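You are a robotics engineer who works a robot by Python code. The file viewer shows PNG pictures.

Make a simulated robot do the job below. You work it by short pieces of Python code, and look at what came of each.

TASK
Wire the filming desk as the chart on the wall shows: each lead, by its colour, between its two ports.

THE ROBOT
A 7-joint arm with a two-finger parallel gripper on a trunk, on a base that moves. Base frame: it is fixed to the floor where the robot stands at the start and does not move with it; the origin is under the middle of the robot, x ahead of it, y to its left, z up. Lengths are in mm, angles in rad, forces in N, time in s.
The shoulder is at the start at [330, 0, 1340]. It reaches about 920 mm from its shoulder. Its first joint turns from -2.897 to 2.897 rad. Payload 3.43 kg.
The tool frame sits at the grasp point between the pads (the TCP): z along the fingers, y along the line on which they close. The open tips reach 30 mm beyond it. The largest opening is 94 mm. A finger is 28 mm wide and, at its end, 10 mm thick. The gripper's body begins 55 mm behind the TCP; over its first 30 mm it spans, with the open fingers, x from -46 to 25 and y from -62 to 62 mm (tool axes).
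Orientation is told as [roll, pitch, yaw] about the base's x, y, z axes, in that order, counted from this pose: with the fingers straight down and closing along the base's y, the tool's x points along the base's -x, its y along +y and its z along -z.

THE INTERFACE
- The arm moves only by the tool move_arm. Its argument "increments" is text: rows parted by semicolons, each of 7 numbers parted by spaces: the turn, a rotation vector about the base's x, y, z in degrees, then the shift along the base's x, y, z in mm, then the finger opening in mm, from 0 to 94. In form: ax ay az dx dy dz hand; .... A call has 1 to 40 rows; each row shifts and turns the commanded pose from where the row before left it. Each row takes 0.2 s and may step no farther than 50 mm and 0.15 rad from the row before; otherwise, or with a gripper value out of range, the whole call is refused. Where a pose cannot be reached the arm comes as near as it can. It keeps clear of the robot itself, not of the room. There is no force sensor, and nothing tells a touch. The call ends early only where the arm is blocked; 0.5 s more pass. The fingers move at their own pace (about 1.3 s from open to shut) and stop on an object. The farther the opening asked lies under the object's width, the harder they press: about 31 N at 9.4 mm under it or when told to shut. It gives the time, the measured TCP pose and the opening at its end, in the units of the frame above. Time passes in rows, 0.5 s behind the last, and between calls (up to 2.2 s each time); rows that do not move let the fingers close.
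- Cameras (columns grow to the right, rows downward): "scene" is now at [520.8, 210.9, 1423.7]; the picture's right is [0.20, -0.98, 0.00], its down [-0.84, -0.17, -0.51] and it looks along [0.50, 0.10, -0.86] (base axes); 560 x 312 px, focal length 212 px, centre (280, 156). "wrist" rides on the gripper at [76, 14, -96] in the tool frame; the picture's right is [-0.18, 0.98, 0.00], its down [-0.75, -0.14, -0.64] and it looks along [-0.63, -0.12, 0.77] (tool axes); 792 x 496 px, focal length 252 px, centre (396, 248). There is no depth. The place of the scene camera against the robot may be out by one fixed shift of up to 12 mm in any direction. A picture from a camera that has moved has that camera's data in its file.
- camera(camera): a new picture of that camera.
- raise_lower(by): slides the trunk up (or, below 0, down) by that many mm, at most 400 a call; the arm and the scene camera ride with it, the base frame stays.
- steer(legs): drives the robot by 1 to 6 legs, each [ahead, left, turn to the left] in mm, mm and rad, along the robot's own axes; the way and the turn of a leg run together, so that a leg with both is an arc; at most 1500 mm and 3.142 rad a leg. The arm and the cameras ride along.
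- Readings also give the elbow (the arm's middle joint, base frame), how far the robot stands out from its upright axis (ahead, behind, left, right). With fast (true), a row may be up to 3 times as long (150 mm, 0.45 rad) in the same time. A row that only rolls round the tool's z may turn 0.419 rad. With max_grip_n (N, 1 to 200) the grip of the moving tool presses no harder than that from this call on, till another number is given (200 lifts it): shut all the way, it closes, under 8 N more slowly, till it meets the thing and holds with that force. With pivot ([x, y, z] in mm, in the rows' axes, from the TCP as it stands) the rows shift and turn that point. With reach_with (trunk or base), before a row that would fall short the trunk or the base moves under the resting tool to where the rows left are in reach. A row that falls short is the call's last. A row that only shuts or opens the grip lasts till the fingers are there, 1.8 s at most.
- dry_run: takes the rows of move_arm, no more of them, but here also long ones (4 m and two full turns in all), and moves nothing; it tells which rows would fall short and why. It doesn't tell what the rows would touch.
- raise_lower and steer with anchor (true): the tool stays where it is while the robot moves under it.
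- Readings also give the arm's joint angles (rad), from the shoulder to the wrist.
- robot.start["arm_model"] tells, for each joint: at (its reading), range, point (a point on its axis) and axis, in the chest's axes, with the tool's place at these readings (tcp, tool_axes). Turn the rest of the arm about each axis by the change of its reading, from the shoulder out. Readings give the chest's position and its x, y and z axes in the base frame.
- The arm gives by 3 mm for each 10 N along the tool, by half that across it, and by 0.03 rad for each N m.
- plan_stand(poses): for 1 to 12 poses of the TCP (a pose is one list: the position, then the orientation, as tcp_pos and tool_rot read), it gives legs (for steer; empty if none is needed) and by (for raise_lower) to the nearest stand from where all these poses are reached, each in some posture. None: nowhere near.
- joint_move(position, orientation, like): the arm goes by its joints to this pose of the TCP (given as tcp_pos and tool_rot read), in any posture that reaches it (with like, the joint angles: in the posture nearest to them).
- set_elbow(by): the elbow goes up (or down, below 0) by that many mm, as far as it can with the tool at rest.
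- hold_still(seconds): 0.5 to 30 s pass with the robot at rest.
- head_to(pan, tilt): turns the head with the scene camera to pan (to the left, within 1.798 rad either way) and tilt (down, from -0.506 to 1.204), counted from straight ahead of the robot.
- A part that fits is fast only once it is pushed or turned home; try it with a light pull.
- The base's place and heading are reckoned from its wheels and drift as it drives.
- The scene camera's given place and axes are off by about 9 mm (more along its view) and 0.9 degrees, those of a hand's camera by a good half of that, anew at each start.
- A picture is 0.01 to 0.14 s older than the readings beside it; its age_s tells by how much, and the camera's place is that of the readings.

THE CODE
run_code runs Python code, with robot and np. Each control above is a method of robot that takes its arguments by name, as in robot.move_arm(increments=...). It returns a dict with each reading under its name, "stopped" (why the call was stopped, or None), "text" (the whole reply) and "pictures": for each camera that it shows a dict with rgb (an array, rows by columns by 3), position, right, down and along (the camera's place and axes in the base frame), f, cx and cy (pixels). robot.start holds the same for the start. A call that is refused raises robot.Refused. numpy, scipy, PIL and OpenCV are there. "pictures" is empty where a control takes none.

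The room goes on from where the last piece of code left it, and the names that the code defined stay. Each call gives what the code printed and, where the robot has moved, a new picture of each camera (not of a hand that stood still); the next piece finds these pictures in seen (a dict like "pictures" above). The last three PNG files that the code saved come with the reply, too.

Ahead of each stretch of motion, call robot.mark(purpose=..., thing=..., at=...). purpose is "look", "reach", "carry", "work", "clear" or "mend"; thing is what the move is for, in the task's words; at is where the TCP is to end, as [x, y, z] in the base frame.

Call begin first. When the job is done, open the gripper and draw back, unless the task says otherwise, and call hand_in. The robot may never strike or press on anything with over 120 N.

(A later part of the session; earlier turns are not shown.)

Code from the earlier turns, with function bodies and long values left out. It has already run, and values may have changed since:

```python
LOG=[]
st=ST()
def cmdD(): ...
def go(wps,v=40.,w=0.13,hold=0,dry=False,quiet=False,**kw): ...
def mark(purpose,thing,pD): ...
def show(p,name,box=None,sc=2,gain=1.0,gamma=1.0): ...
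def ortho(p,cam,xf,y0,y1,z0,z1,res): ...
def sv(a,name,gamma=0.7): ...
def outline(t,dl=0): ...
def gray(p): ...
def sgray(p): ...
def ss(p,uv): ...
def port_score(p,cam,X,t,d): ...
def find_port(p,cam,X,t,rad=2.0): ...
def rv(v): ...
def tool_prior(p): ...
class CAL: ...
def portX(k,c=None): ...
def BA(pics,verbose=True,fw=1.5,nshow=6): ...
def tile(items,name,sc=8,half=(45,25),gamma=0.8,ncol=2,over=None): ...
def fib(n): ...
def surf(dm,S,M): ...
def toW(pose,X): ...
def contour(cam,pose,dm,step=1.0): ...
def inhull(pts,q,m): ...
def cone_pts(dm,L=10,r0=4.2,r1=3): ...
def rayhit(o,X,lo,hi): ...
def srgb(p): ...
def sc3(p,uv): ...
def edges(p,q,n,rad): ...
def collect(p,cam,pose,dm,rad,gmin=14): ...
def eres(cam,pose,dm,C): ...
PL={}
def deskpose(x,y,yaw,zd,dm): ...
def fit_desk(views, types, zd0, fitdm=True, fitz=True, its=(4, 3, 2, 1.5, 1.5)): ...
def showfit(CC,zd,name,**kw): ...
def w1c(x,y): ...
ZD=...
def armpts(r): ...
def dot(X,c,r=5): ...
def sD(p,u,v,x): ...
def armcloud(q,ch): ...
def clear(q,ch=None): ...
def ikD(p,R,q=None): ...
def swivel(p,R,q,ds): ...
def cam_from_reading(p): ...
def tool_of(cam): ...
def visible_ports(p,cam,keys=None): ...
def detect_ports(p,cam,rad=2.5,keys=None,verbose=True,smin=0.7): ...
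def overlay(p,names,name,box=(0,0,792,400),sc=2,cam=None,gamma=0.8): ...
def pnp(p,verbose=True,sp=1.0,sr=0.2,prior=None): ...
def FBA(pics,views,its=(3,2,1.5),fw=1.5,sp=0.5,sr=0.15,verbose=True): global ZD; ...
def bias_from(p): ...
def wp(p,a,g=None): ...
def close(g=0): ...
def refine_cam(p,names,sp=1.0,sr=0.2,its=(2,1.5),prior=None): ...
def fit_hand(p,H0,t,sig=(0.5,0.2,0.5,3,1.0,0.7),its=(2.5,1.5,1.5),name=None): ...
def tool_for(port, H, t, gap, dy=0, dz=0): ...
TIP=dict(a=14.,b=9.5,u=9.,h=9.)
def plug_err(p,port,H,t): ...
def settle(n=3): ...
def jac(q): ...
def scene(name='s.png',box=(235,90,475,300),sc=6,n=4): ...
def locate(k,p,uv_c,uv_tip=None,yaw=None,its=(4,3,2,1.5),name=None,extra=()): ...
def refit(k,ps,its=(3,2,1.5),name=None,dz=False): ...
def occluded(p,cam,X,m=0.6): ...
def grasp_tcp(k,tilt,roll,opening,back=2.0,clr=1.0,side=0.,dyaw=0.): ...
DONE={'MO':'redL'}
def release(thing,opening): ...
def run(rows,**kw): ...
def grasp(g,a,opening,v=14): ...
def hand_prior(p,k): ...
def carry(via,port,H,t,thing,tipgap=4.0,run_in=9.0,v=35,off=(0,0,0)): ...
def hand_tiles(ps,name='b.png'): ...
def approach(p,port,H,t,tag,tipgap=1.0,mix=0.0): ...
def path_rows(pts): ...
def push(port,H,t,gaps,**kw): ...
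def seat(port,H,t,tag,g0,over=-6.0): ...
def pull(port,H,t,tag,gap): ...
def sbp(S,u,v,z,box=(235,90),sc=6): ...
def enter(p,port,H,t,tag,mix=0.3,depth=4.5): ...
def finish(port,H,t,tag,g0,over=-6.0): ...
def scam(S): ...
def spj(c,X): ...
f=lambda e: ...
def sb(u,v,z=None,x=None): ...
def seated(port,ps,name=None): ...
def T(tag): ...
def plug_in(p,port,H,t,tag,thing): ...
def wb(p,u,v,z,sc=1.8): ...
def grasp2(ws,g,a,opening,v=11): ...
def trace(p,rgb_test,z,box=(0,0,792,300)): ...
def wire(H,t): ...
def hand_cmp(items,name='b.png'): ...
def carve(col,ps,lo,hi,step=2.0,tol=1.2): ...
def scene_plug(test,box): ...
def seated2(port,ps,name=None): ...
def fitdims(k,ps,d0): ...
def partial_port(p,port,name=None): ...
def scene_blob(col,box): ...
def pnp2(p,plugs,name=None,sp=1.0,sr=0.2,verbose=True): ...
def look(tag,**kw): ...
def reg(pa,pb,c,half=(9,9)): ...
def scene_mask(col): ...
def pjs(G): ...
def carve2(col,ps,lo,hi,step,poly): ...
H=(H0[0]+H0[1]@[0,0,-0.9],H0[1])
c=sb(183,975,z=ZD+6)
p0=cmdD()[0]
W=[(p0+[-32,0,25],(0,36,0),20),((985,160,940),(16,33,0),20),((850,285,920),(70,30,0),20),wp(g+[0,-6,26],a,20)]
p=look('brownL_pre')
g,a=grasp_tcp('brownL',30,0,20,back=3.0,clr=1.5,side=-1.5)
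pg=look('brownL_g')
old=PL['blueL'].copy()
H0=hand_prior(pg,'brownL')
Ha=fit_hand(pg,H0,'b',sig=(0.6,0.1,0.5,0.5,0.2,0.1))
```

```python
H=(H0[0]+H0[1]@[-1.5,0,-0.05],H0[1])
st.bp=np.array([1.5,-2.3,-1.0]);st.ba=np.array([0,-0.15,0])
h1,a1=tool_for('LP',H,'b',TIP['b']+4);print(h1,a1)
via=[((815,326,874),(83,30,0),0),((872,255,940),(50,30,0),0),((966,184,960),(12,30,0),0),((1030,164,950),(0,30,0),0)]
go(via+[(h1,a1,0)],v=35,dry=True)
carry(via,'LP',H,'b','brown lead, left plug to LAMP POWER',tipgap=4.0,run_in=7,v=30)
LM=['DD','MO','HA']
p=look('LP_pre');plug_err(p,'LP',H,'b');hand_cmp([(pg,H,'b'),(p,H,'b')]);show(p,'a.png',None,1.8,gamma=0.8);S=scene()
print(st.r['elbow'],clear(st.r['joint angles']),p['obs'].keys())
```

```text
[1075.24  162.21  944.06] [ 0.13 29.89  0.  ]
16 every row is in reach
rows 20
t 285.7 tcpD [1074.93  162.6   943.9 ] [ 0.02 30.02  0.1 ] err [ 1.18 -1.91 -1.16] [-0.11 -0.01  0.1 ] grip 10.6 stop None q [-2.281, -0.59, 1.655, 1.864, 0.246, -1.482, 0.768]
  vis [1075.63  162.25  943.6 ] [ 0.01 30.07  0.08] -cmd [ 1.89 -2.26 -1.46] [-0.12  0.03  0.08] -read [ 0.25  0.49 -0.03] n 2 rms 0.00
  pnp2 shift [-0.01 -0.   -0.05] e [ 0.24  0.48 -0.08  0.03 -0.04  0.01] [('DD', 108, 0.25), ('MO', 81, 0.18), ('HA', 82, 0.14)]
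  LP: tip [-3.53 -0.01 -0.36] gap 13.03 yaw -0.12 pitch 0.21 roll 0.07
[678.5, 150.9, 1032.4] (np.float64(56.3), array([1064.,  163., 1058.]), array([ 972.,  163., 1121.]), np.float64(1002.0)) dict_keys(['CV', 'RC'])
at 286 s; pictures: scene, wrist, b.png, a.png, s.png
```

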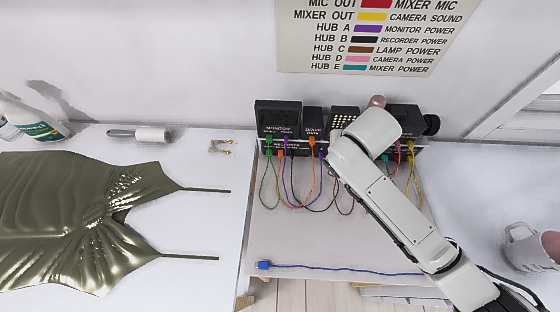

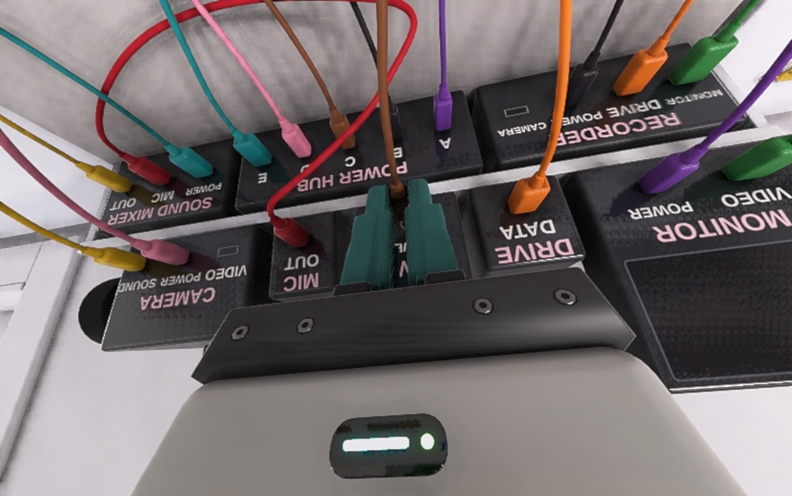

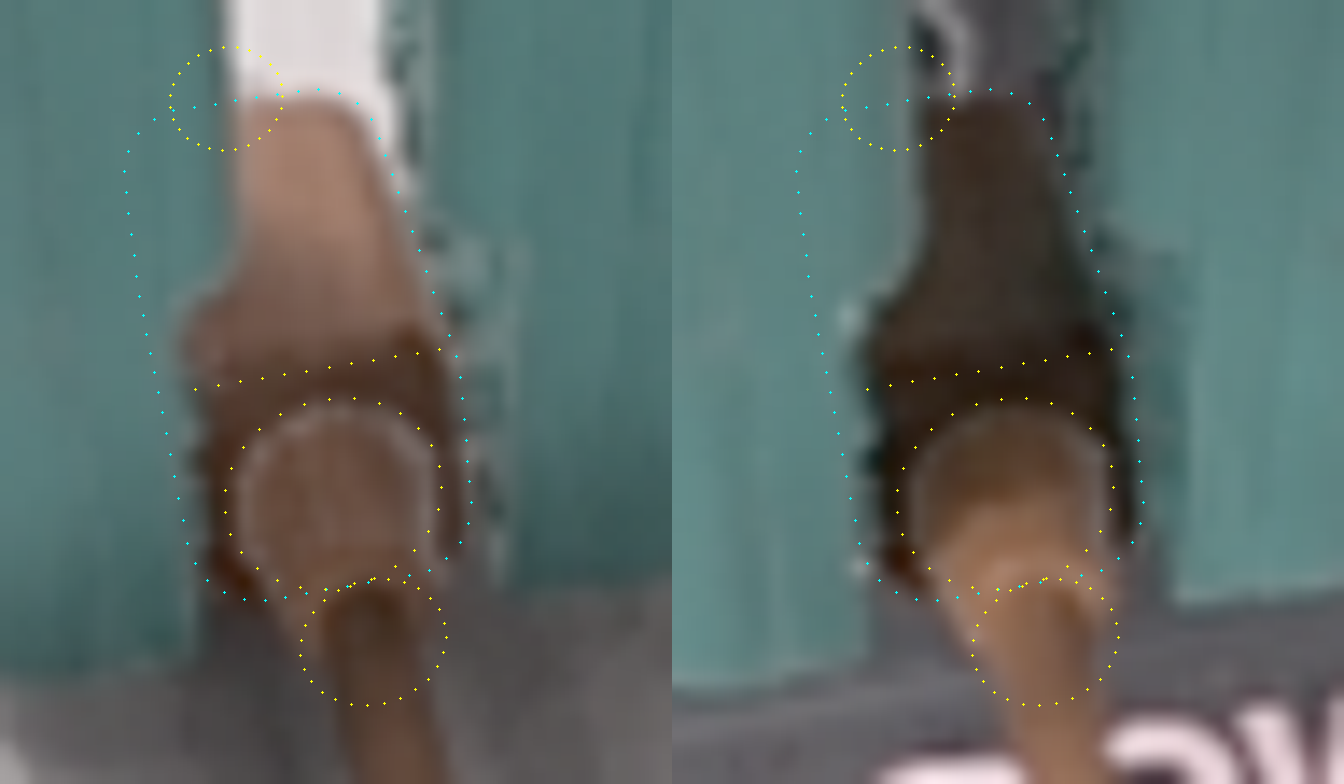

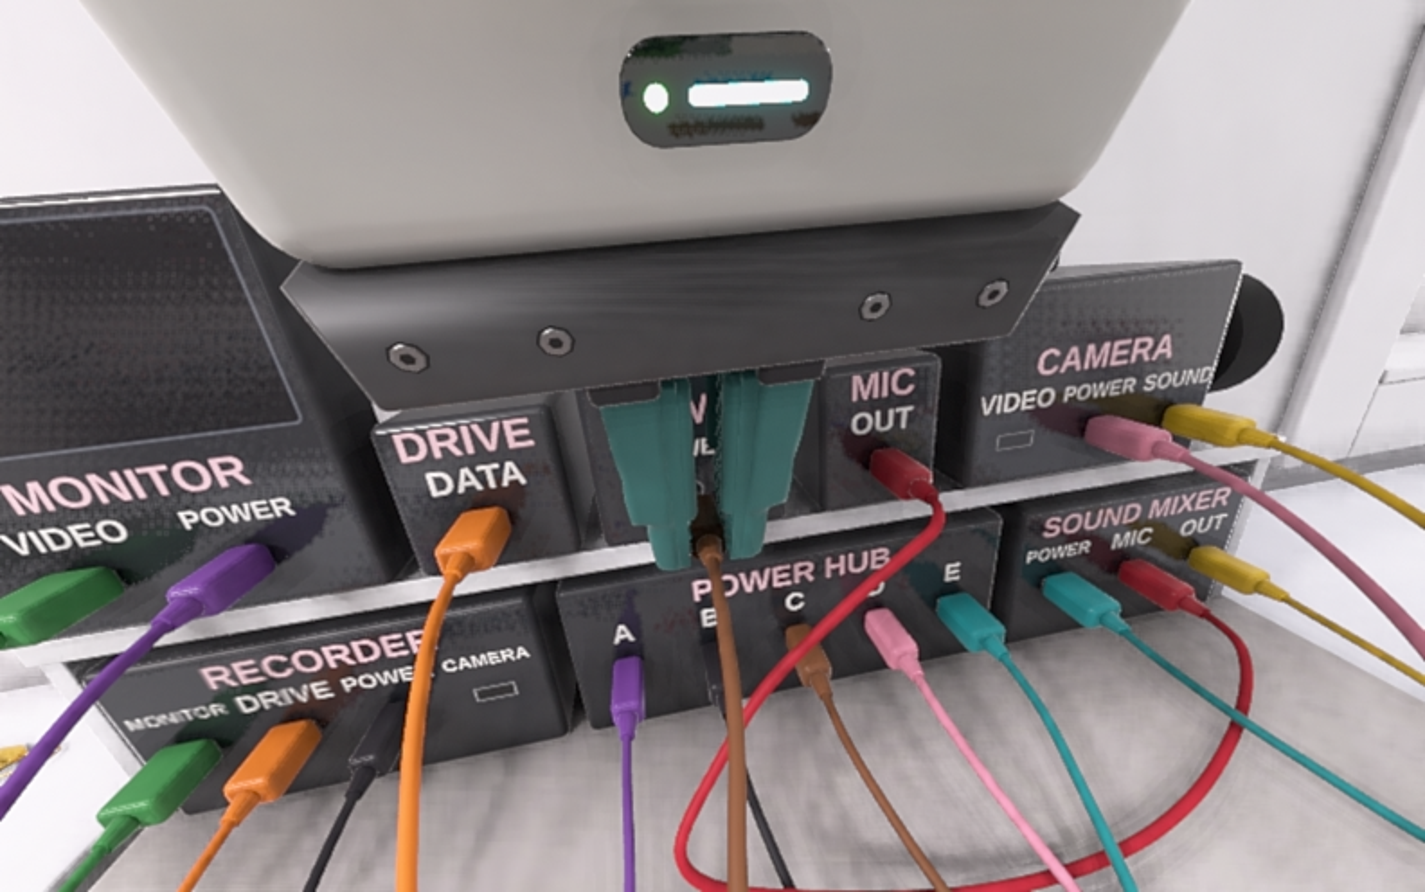

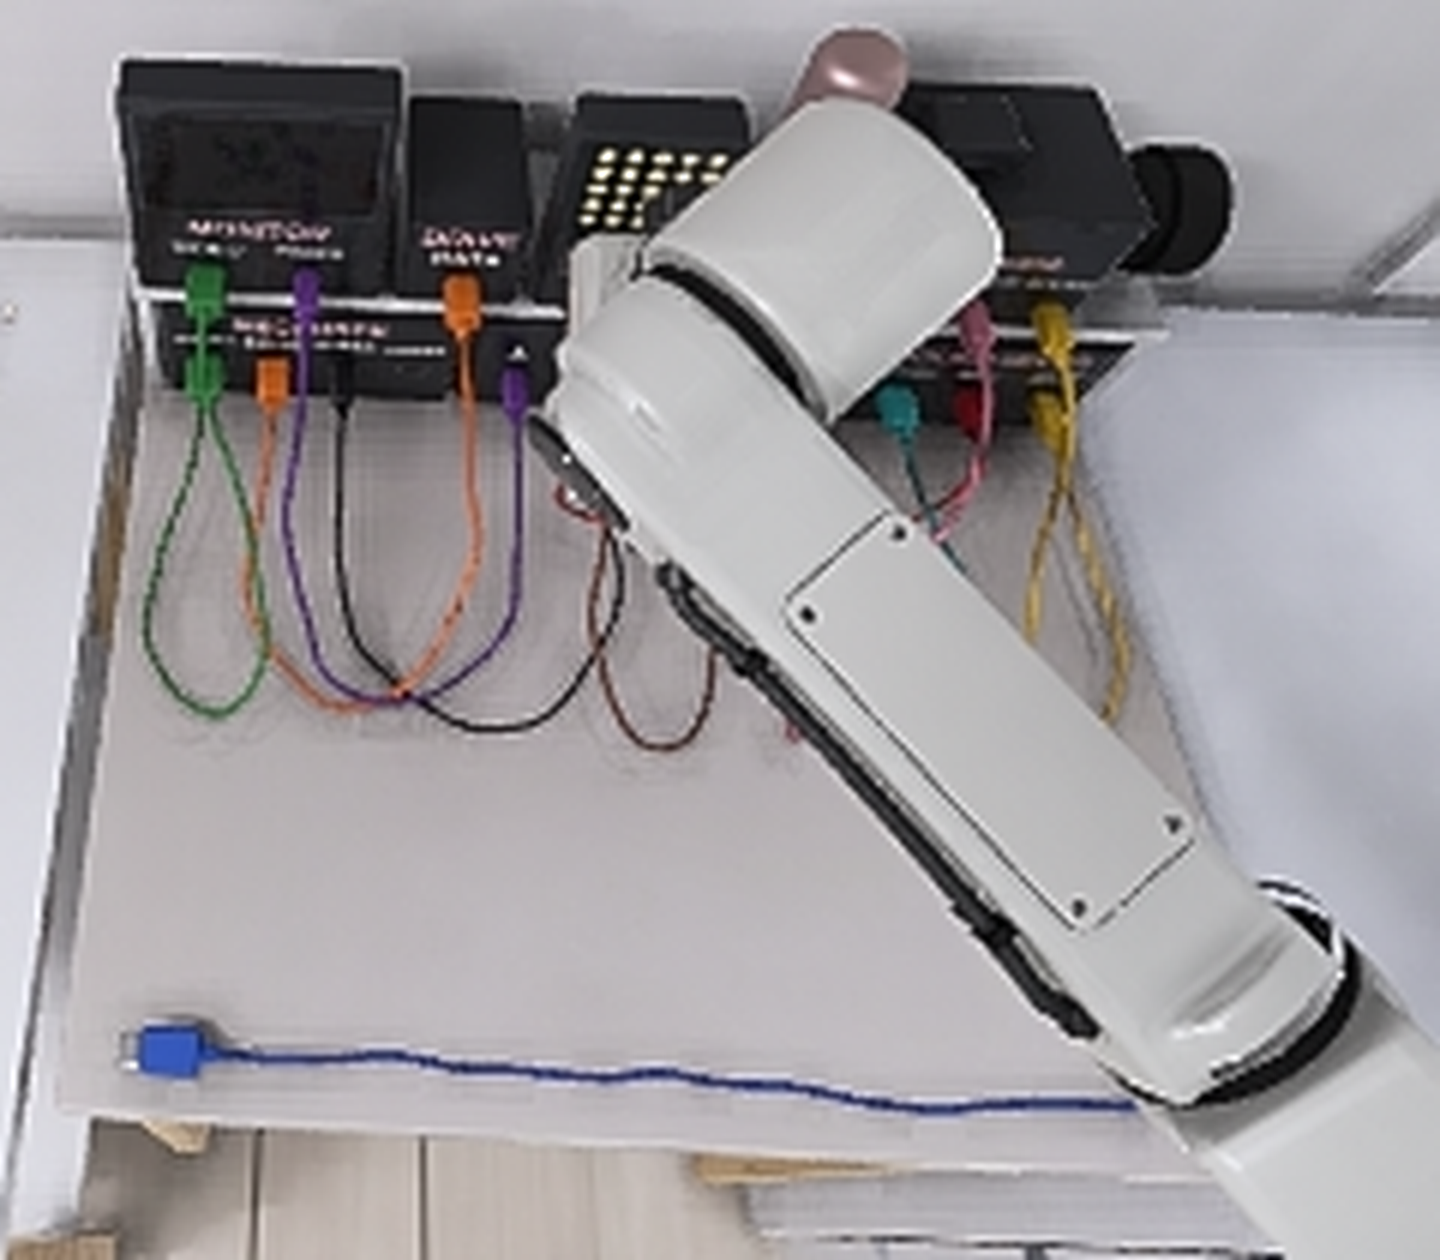

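```python
for k in('RM','RD','MP','CS','CP','MO','XO'): seated2(k,[p])
plug_in(p,'LP',H,'b','LP','brown lead, left plug into LAMP POWER')
S=scene(n=8)
```

```text
RM dx 0.44 [ 0.44  0.02  0.04 -2.28 -1.28 -0.45  0.03] [(157, 0.25)]
RD dx 0.10 [ 0.1   0.05  0.06 -0.21  0.09  0.5   0.42] [(135, 0.16)]
MP dx 0.43 [ 0.43  0.    0.01 -0.02 -0.28  0.25  0.25] [(128, 0.18)]
CS dx 0.55 [ 0.59  0.04 -0.3   1.23 -0.96 -0.26  0.15] [(104, 0.25)]
CP dx 0.29 [ 0.3   0.03 -0.09 -0.53  0.19 -0.38  0.48] [(100, 0.24)]
MO dx 0.45 [ 0.44 -0.05  0.06  2.9  -0.17  0.25  0.34] [(82, 0.15)]
XO dx 0.62 [ 0.63  0.06 -0.13  1.36 -0.99 -0.1   0.1 ] [(96, 0.19)]
  LP: tip [-3.53 -0.01 -0.36] gap 13.03 yaw -0.12 pitch 0.21 roll 0.07
  LP: tip [-3.53 -0.01 -0.36] gap 13.03 yaw -0.12 pitch 0.21 roll 0.07
t 287.1 tcpD [1081.72  162.22  943.3 ] [ 0.14 29.45  0.1 ] err [-0.26 -2.28 -2.11] [-0.08 -0.44  0.15] grip 10.6 stop None q [-2.304, -0.611, 1.672, 1.843, 0.274, -1.482, 0.77]
  vis [1081.7   162.08  944.71] [ 0.15 29.47  0.05] -cmd [-0.28 -2.42 -0.7 ] [-0.06 -0.42  0.1 ] -read [ 0.57 -0.64  0.78] n 2 rms 0.01
  pnp2 shift [ 0.   -0.1  -0.01] e [ 0.57 -0.74  0.78 -0.03 -0.03  0.05] [('DD', 113, 0.27), ('MO', 85, 0.18), ('HA', 85, 0.19)]
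  LP: tip [ 2.26 -0.17  0.36] gap 7.24 yaw 0.05 pitch -0.41 roll 0.07
t 288.1 tcpD [1088.62  163.98  945.4 ] [ 0.17 28.76  0.05] err [-4.37 -0.55 -0.01] [-0.05 -1.13  0.1 ] grip 10.6 stop None q [-2.335, -0.635, 1.693, 1.815, 0.302, -1.482, 0.777]
  vis [1089.03  162.2   945.17] [ 0.11 28.78  0.03] -cmd [-3.95 -2.33 -0.24] [-0.11 -1.12  0.08] -read [ 0.15 -1.21  0.19] n 2 rms 0.00
  pnp2 shift [-0.01 -0.08 -0.01] e [ 0.14 -1.29  0.18 -0.01 -0.04 -0.01] [('DD', 121, 0.26), ('MO', 90, 0.2), ('HA', 95, 0.22)]
  LP: tip [ 9.24 -0.09  0.35] gap 0.26 yaw 0.00 pitch -1.10 roll 0.05
t 288.8 tcpD [1088.75  162.82  943.5 ] [ 0.31 29.91  0.3 ] err [ 3.73 -1.69 -1.91] [0.09 0.01 0.35] grip 10.6 stop None q [-2.313, -0.621, 1.677, 1.827, 0.279, -1.463, 0.771]
  vis [1088.58  161.85  944.49] [ 0.35 29.89  0.27] -cmd [ 3.56 -2.66 -0.92] [ 0.13 -0.    0.32] -read [ 0.28 -0.07  0.5 ] n 2 rms 0.00
  pnp2 shift [-0.05  0.01 -0.05] e [ 0.23 -0.05  0.45 -0.01 -0.09  0.  ] [('DD', 119, 0.25), ('MO', 92, 0.23), ('HA', 95, 0.21)]
  LP: tip [ 9.3  -0.1   0.42] gap 0.20 yaw 0.22 pitch 0.05 roll 0.26
at 289 s; pictures: scene, wrist, b.png, s.png
```

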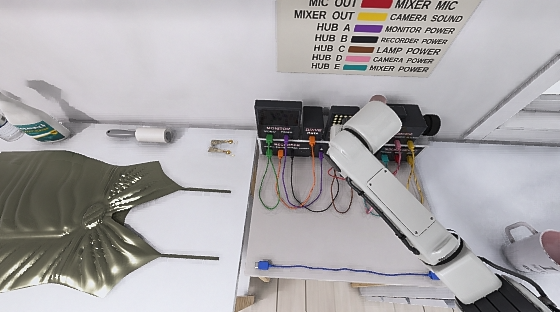

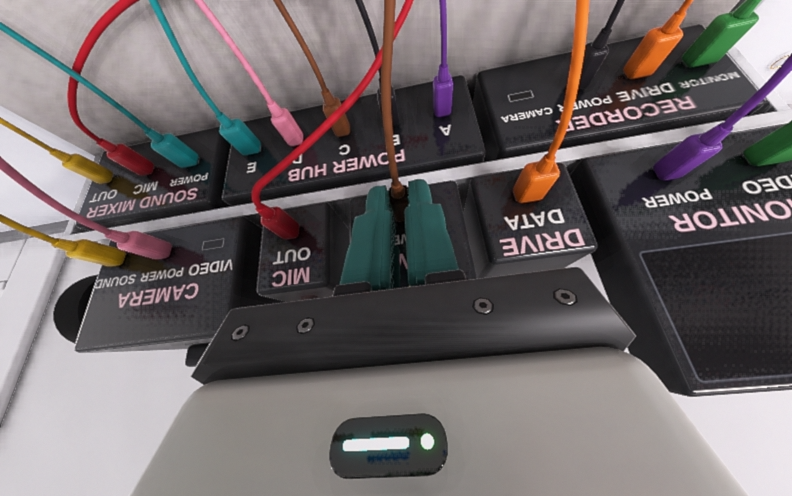

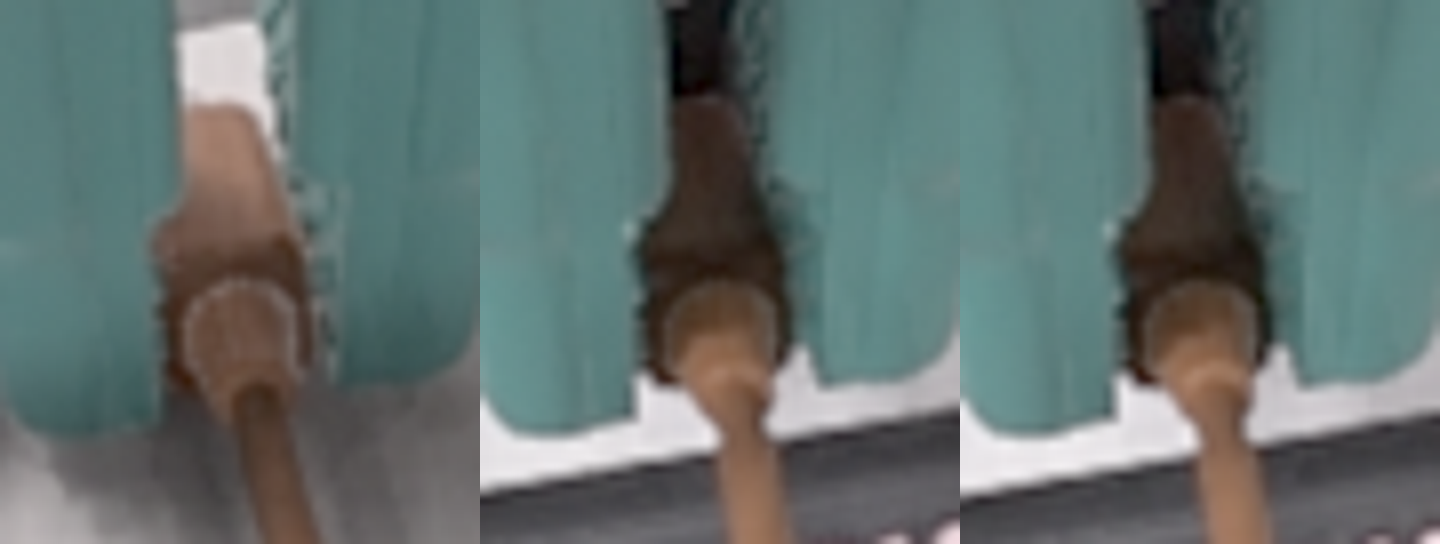

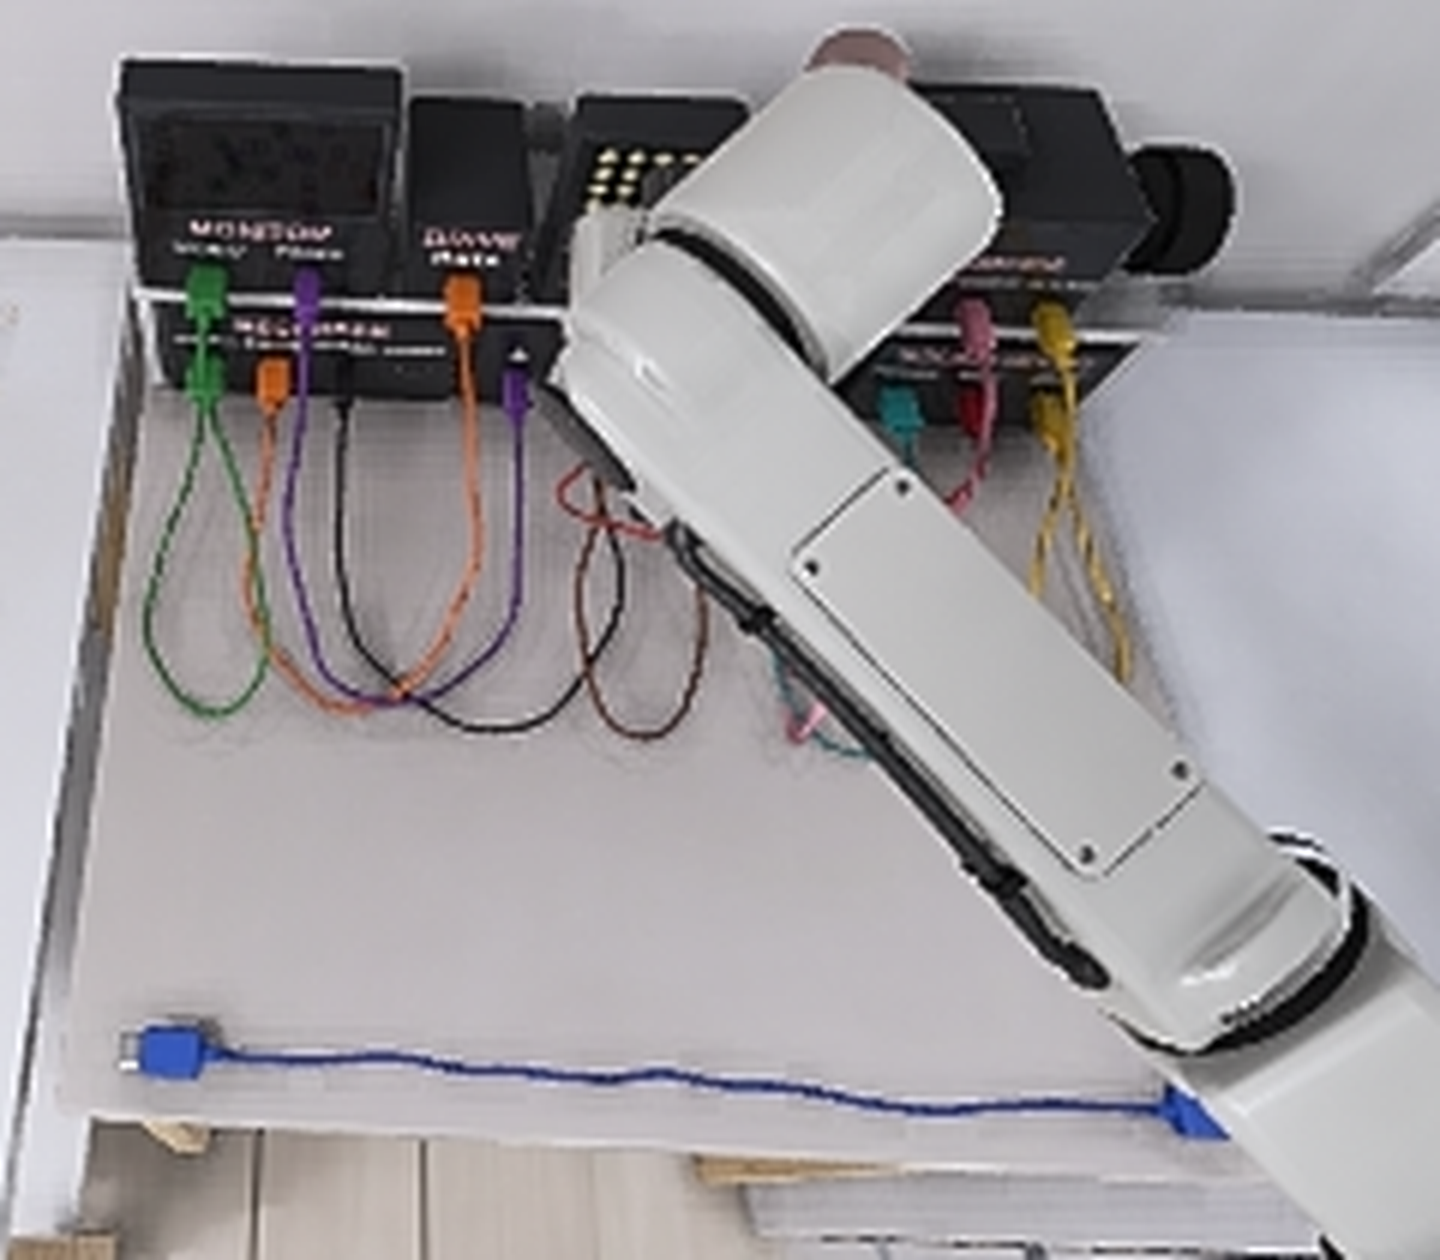

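```python
DONE['LP']=dict(H=H);LM=[]
opoly=[(463,335),(466,380),(470,440),(476,500),(478,545),(468,590),(445,635),(415,675),(390,698)]
OR=carve2('orange',[T('HC_pull')],(930,200,800),(1100,300,930),1.0,opoly);print()
OR=carve2('orange',[T('MV_pre')],(930,200,800),(1100,300,930),1.0,opoly);print()
OR=carve2('orange',[T('yellowL_pre')],(920,200,800),(1100,300,930),1.0,opoly);print()
ppoly=[(305,320),(299,400),(291,470),(287,520),(292,570),(305,630),(325,675),(365,698)]
PU=carve2('purple',[T('yellowL_pre')],(900,270,800),(1100,350,930),1.0,ppoly)
```

```text
0 [1087.  236.  914.] [2.3 1.4 2.6]
30 [1076.  236.  915.] [2.  1.4 1.2]
60 [1067.  236.  913.] [1.7 1.4 1. ]
90 [1058.  234.  911.] [1.2 1.3 1. ]
180 [1038.  228.  870.] [1.4 1.4 1.8]

0 [1086.  237.  915.] [1.8 1.5 1.8]
30 [1077.  236.  913.] [1.9 1.4 1.3]
60 [1068.  235.  912.] [2.1 1.6 1.6]
90 [1057.  235.  910.] [2.1 1.5 1.6]
120 [1047.  234.  904.] [2.  1.5 1.9]
150 [1038.  232.  897.] [1.9 1.6 2.1]
180 [1029.  230.  888.] [1.8 1.6 2.3]
210 [1021.  228.  879.] [1.7 1.6 2.2]
240 [1013.  227.  873.] [1.6 1.6 2. ]
270 [1006.  226.  867.] [1.4 1.5 1.9]
300 [1000.  225.  861.] [1.2 1.6 2.1]
330 [997. 224. 852.] [0.  1.  0.5]

180 [1026.  231.  894.] [1.7 1.2 1.9]
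210 [1017.  229.  886.] [1.5 1.2 2. ]
240 [1010.  228.  878.] [1.6 1.2 3.6]
270 [1004.  226.  872.] [1.3 1.2 2.2]
300 [997. 226. 867.] [1.6 1.3 2.5]
330 [991. 226. 859.] [1.8 1.3 3.6]
360 [985. 228. 851.] [2.9 1.5 5.7]
390 [979. 231. 844.] [4.4 1.9 8.7]
420 [972. 234. 836.] [4.3 1.8 9.8]
450 [966. 239. 829.] [ 4.7  2.  10.6]
480 [958. 244. 823.] [ 4.4  1.8 10.5]
510 [952. 249. 819.] [3.4 1.8 8.2]
540 [946. 255. 816.] [3.6 1.5 8.8]
570 [942. 260. 813.] [3.1 1.4 7.9]

0 [1089.  313.  916.] [2.9 1.4 3. ]
30 [1074.  314.  915.] [2.6 1.3 1. ]
60 [1060.  314.  911.] [2.2 1.4 1.1]
90 [1047.  315.  907.] [2.  1.3 1. ]
120 [1036.  316.  902.] [1.9 1.4 1.2]
150 [1026.  316.  896.] [1.7 1.3 1. ]
180 [1017.  317.  891.] [1.3 1.4 0.9]
210 [1010.  318.  887.] [1.1 1.2 1. ]
240 [1003.  318.  883.] [1.2 1.4 1. ]
270 [996. 318. 879.] [1.2 1.3 1.1]
300 [989. 316. 874.] [1.1 1.4 1.2]
330 [983. 315. 868.] [1.  1.4 1.5]
360 [976. 313. 861.] [1.3 1.4 1.5]
390 [968. 311. 853.] [1.3 1.3 1.8]
420 [961. 308. 846.] [1.2 1.4 1.5]
450 [954. 305. 840.] [1.1 1.4 1.5]
480 [948. 301. 836.] [1.1 1.4 1.7]
510 [943. 297. 831.] [0.8 1.2 2.2]
540 [939. 291. 826.] [0.7 1.3 3.2]
570 [938. 284. 817.] [2.4 1.4 8.9]
at 289 s; pictures: none, as the robot has not moved
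```

```python
PL['blueL']=np.array([778.4,358.5,90.5])
st.bp=np.array([0.8,-2.5,-1.5]);st.ba=np.array([0,-0.15,0])
g,a=grasp_tcp('blueL',38,0,29,back=3.0,clr=1.4);print(g,a)
p0=cmdD()[0]
W=[(p0+[-22,0,28],(0,30,0),20),((985,190,975),(18,32,0),26),((830,300,922),(74,37,0),29),wp(g+[0,-6,26],a,29)]
go(W+[wp(g,a,29)],v=45,dry=True)
release('brown lead, left plug',20)
mark('reach','blue lead, left plug',g)
go(W,v=42,hold=1)
p=look('blueL_pre');refit('blueL',[p],its=(3,2,1.5,1.5),name='b.png');show(p,'a.png',None,1.8,gamma=0.8);S=scene()
print(st.r['elbow'],clear(st.r['joint angles']))
```

```text
[778.57 339.   833.21] [90.5 38.   0. ]
16 every row is in reach
t 289.7 tcpD [1086.47  159.25  945.3 ] [ 0.28 29.74  0.05] err [ 1.44 -5.26 -0.11] [ 0.06 -0.16  0.1 ] grip 19.5 stop None q [-2.311, -0.621, 1.677, 1.829, 0.278, -1.471, 0.771]
t 293.1 tcpD [777.54 332.32 860.3 ] [90.34 38.04 -0.27] err [-0.23 -3.18 -0.41] [-0.16 -0.11 -0.27] grip 29.0 stop None q [-1.806, -0.723, 0.707, 2.255, 0.658, -1.023, -0.356]
  vis [777.22 332.41 860.77] [90.35 38.05 -0.3 ] -cmd [-0.55 -3.09  0.05] [-0.15 -0.1  -0.3 ] -read [0. 0. 0.] n 0 rms nan
   blueL [778.62 358.16  89.76  -0.  ] [(105, 0.35)]
[610.1, 54.5, 1039.3] (np.float64(294.0), array([826., 268., 945.]), array([ 778.,  206., 1023.]), np.float64(915.0))
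at 293 s; pictures: scene, wrist, b.png, a.png, s.png
```

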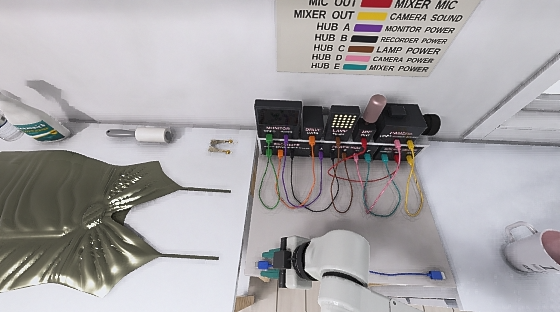

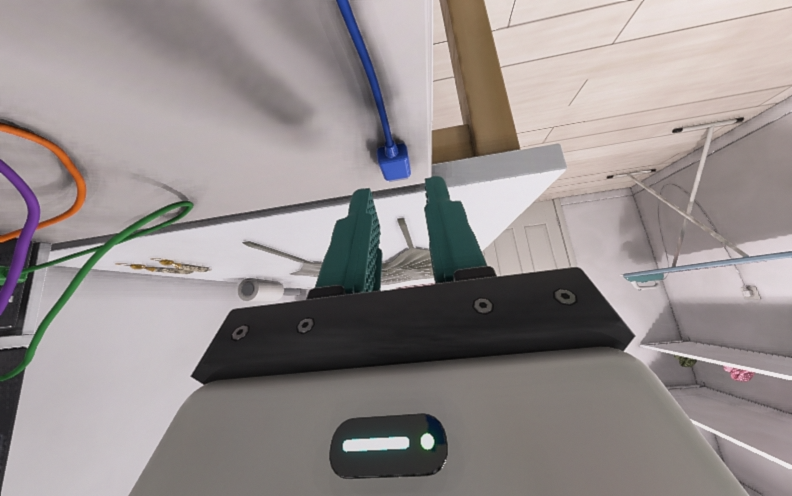

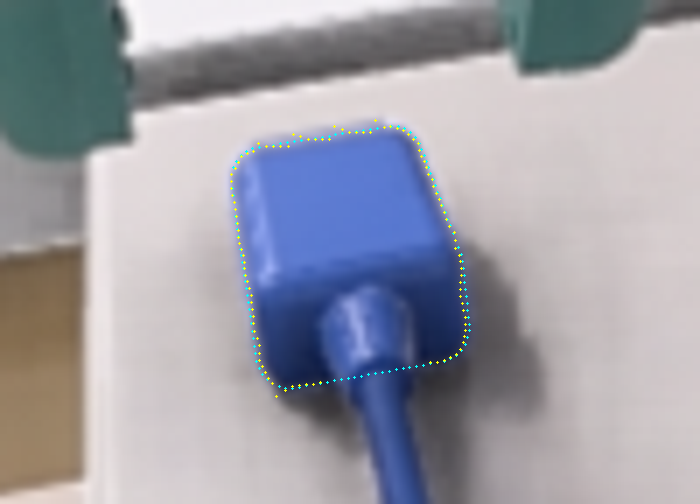

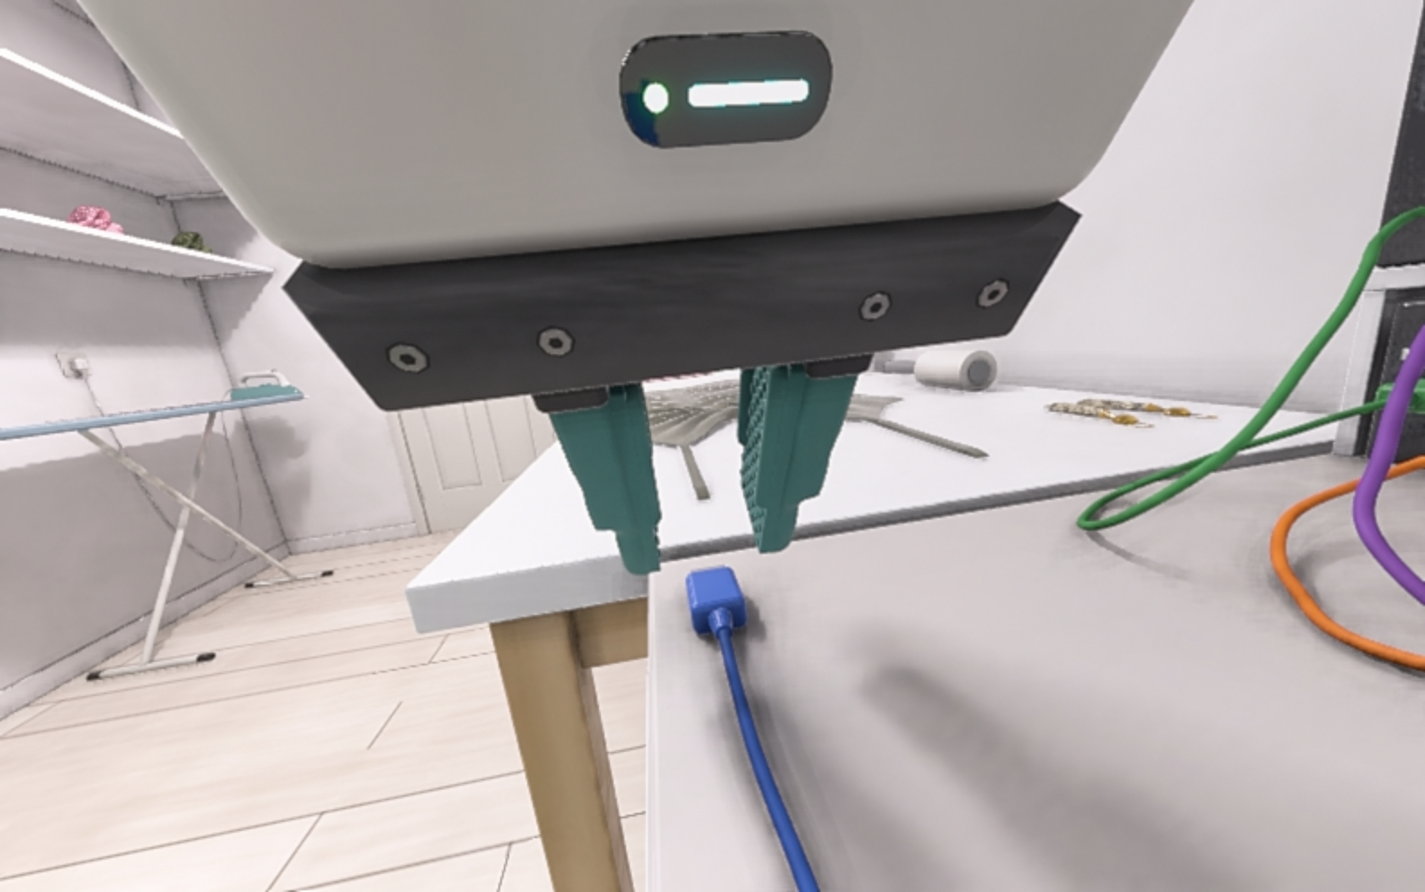

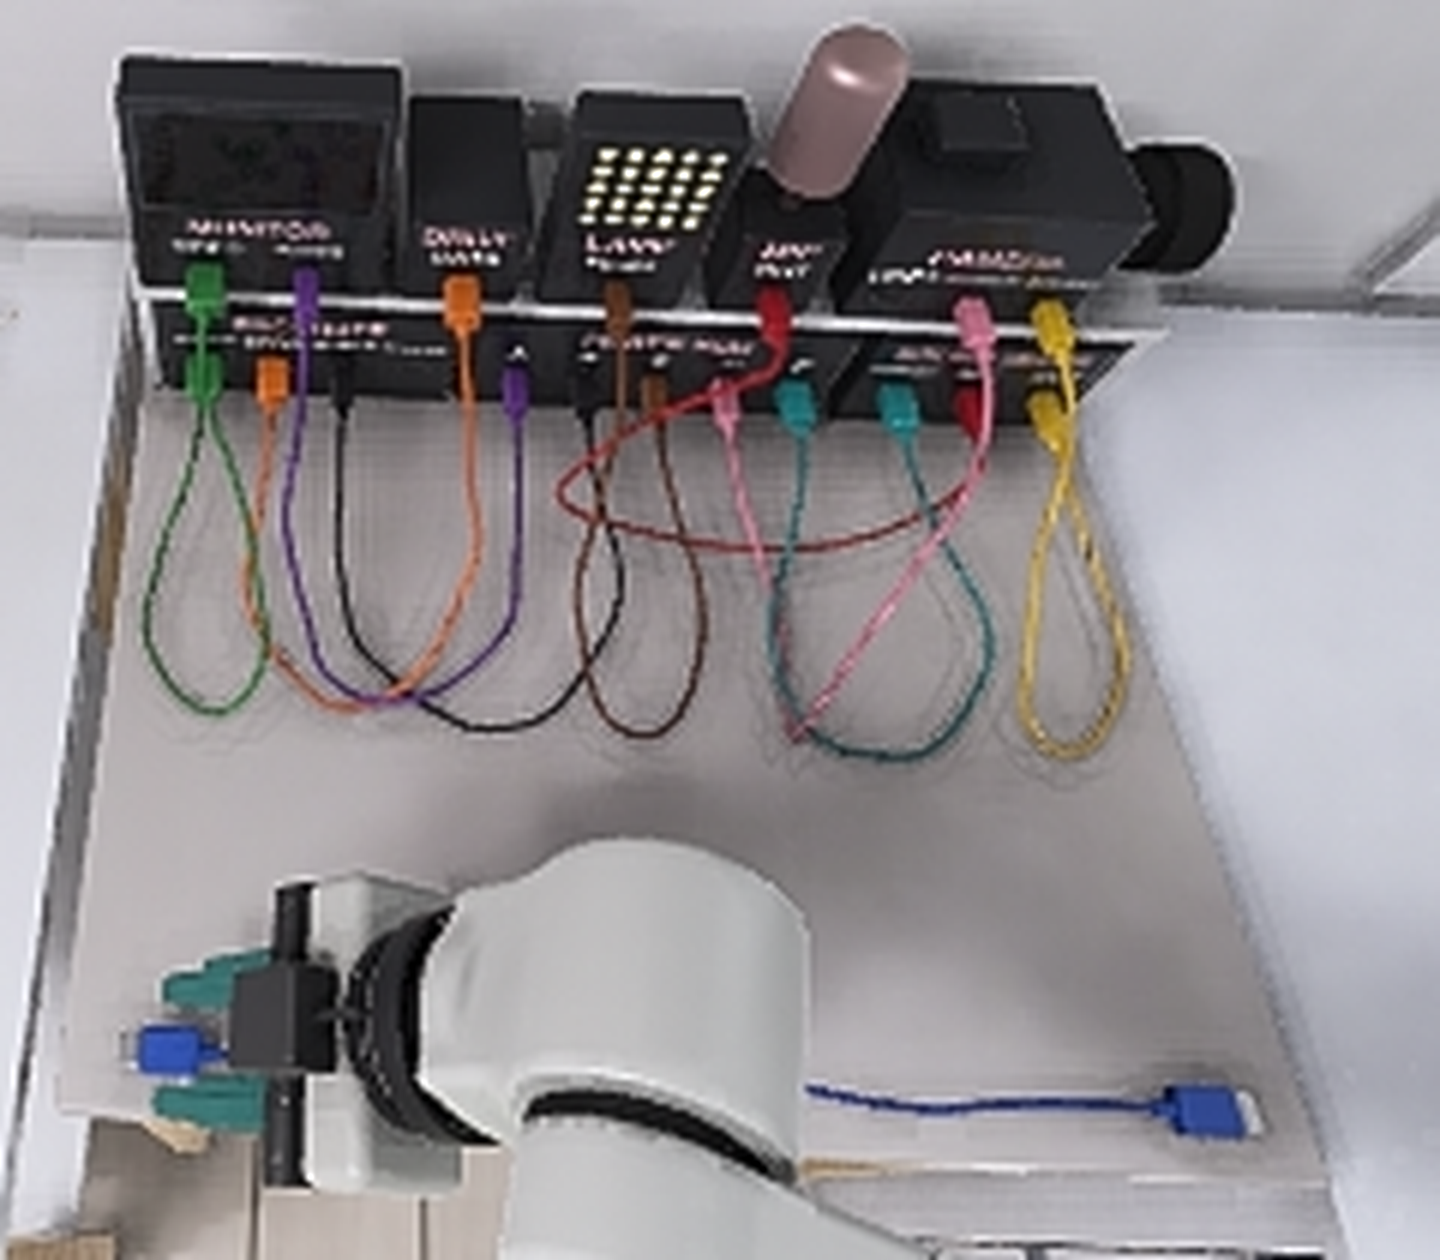

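```python
PL['blueL']=np.array([778.5,358.3,90.2])
st.bp=np.array([0.2,-2.7,-0.9]);st.ba=np.array([-0.1,-0.15,-0.15])
g,a=grasp_tcp('blueL',38,0,28,back=3.0,clr=1.3);print(g,a)
mark('reach','blue lead, left plug',g)
grasp(g,a,28)
pg=look('blueL_g')
H0=hand_prior(pg,'blueL');Ha=fit_hand(pg,H0,'h',sig=(0.6,0.1,0.5,0.5,0.2,0.1))
hand_cmp([(pg,H0,'h'),(pg,Ha,'h')]);print(st.r['elbow'],clear(st.r['joint angles']))
```

```text
[778.57 338.8  833.11] [90.2 38.   0. ]
t 295.1 tcpD [778.82 338.59 834.4 ] [90.29 37.99  0.18] err [ 0.45 -2.9   0.39] [-0.01 -0.16  0.03] grip 18.0 stop None q [-1.827, -0.7, 0.695, 2.169, 0.656, -0.967, -0.377]
  vis [778.97 338.74 834.28] [90.26 37.96  0.14] -cmd [ 0.6  -2.76  0.27] [-0.04 -0.19 -0.01] -read [0. 0. 0.] n 0 rms nan
  off-centre before closing 0.32 yaw diff 0.1
  finger front corner behind body front 3.1, low corner [-12.15   0.    -3.56]
in hand: d [ 2.1  -0.02 -0.42  0.01  0.17 -0.03] sd [0.55 0.07 0.23 0.43 0.23 0.1 ] n 71 rms 0.23
[607.0, 62.9, 1039.7] (np.float64(291.1), array([ 829.,  230., 1020.]), array([781., 212., 996.]), np.float64(888.0))
at 295 s; pictures: scene, wrist, b.png
```

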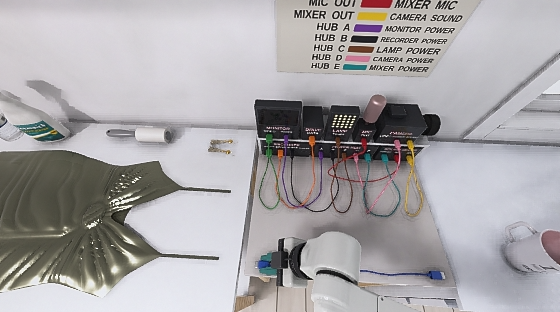

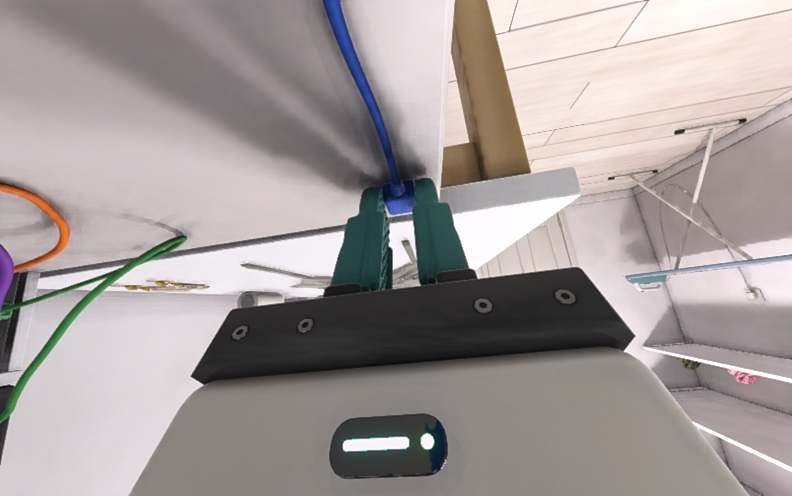

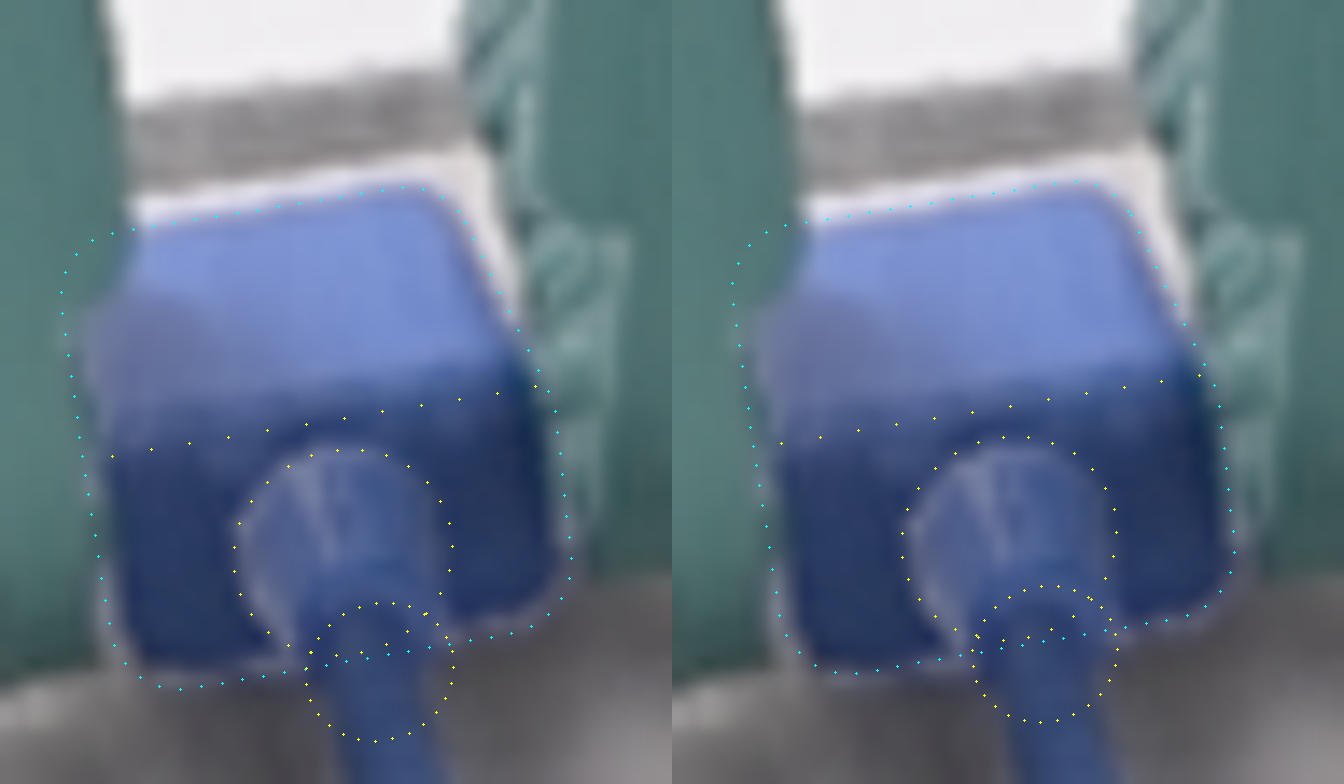

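```python
H=(H0[0]+H0[1]@[1.4,0,-0.1],H0[1])
st.bp=np.array([1.6,-2.3,-1.0]);st.ba=np.array([0,-0.15,0])
h1,a1=tool_for('RC',H,'h',TIP['h']+4);print(h1,a1)
via=[((790,335,872),(87,38,0),0),((865,310,925),(48,38,0),0),((950,278,914),(10,38,0),0),((1003,268,874),(0,38,0),0),((1040,262,867),(0,38,0),0)]
go(via+[(h1,a1,0)],v=35,dry=True)
carry(via,'RC',H,'h','blue lead, left plug to RECORDER CAMERA',tipgap=4.0,run_in=7,v=24,off=(0,0.8,0))
LM=['RD','RM']
p=look('RC_pre');plug_err(p,'RC',H,'h');partial_port(p,'RC');hand_cmp([(pg,H,'h'),(p,H,'h')]);show(p,'a.png',None,1.8,gamma=0.8);S=scene()
print(st.r['elbow'],clear(st.r['joint angles']),p['obs'].keys())
```

```text
[1071.47  255.18  866.23] [ 0.13 37.96  0.  ]
17 every row is in reach
rows 24
t 300.0 tcpD [1072.65  254.91  866.6 ] [ 0.24 38.04 -0.09] err [ 2.78 -2.57 -0.63] [ 0.11 -0.06 -0.09] grip 18.0 stop None q [-1.173, 0.33, 0.948, 1.562, -0.407, -1.101, 0.216]
  vis [1071.7   255.01  866.43] [ 0.2  38.11 -0.12] -cmd [ 1.83 -2.47 -0.81] [ 0.07  0.01 -0.12] -read [0. 0. 0.] n 0 rms nan
  pnp2 shift [-0.31 -0.9   0.76] e [-0.31 -0.9   0.76  0.03  0.04  0.03] [('RD', 104, 0.16), ('RM', 132, 0.25)]
  RC: tip [-4.01 -1.05  1.06] gap 13.01 yaw 0.09 pitch 0.14 roll -0.11
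  rim seen at dy 0.10 dz -0.15 3.42 2.8
[542.6, 376.2, 996.4] (np.float64(75.1), array([1045.,  255.,  979.]), array([ 945.,  254., 1029.]), np.float64(920.0)) dict_keys([])
at 300 s; pictures: scene, wrist, b.png, a.png, s.png
```

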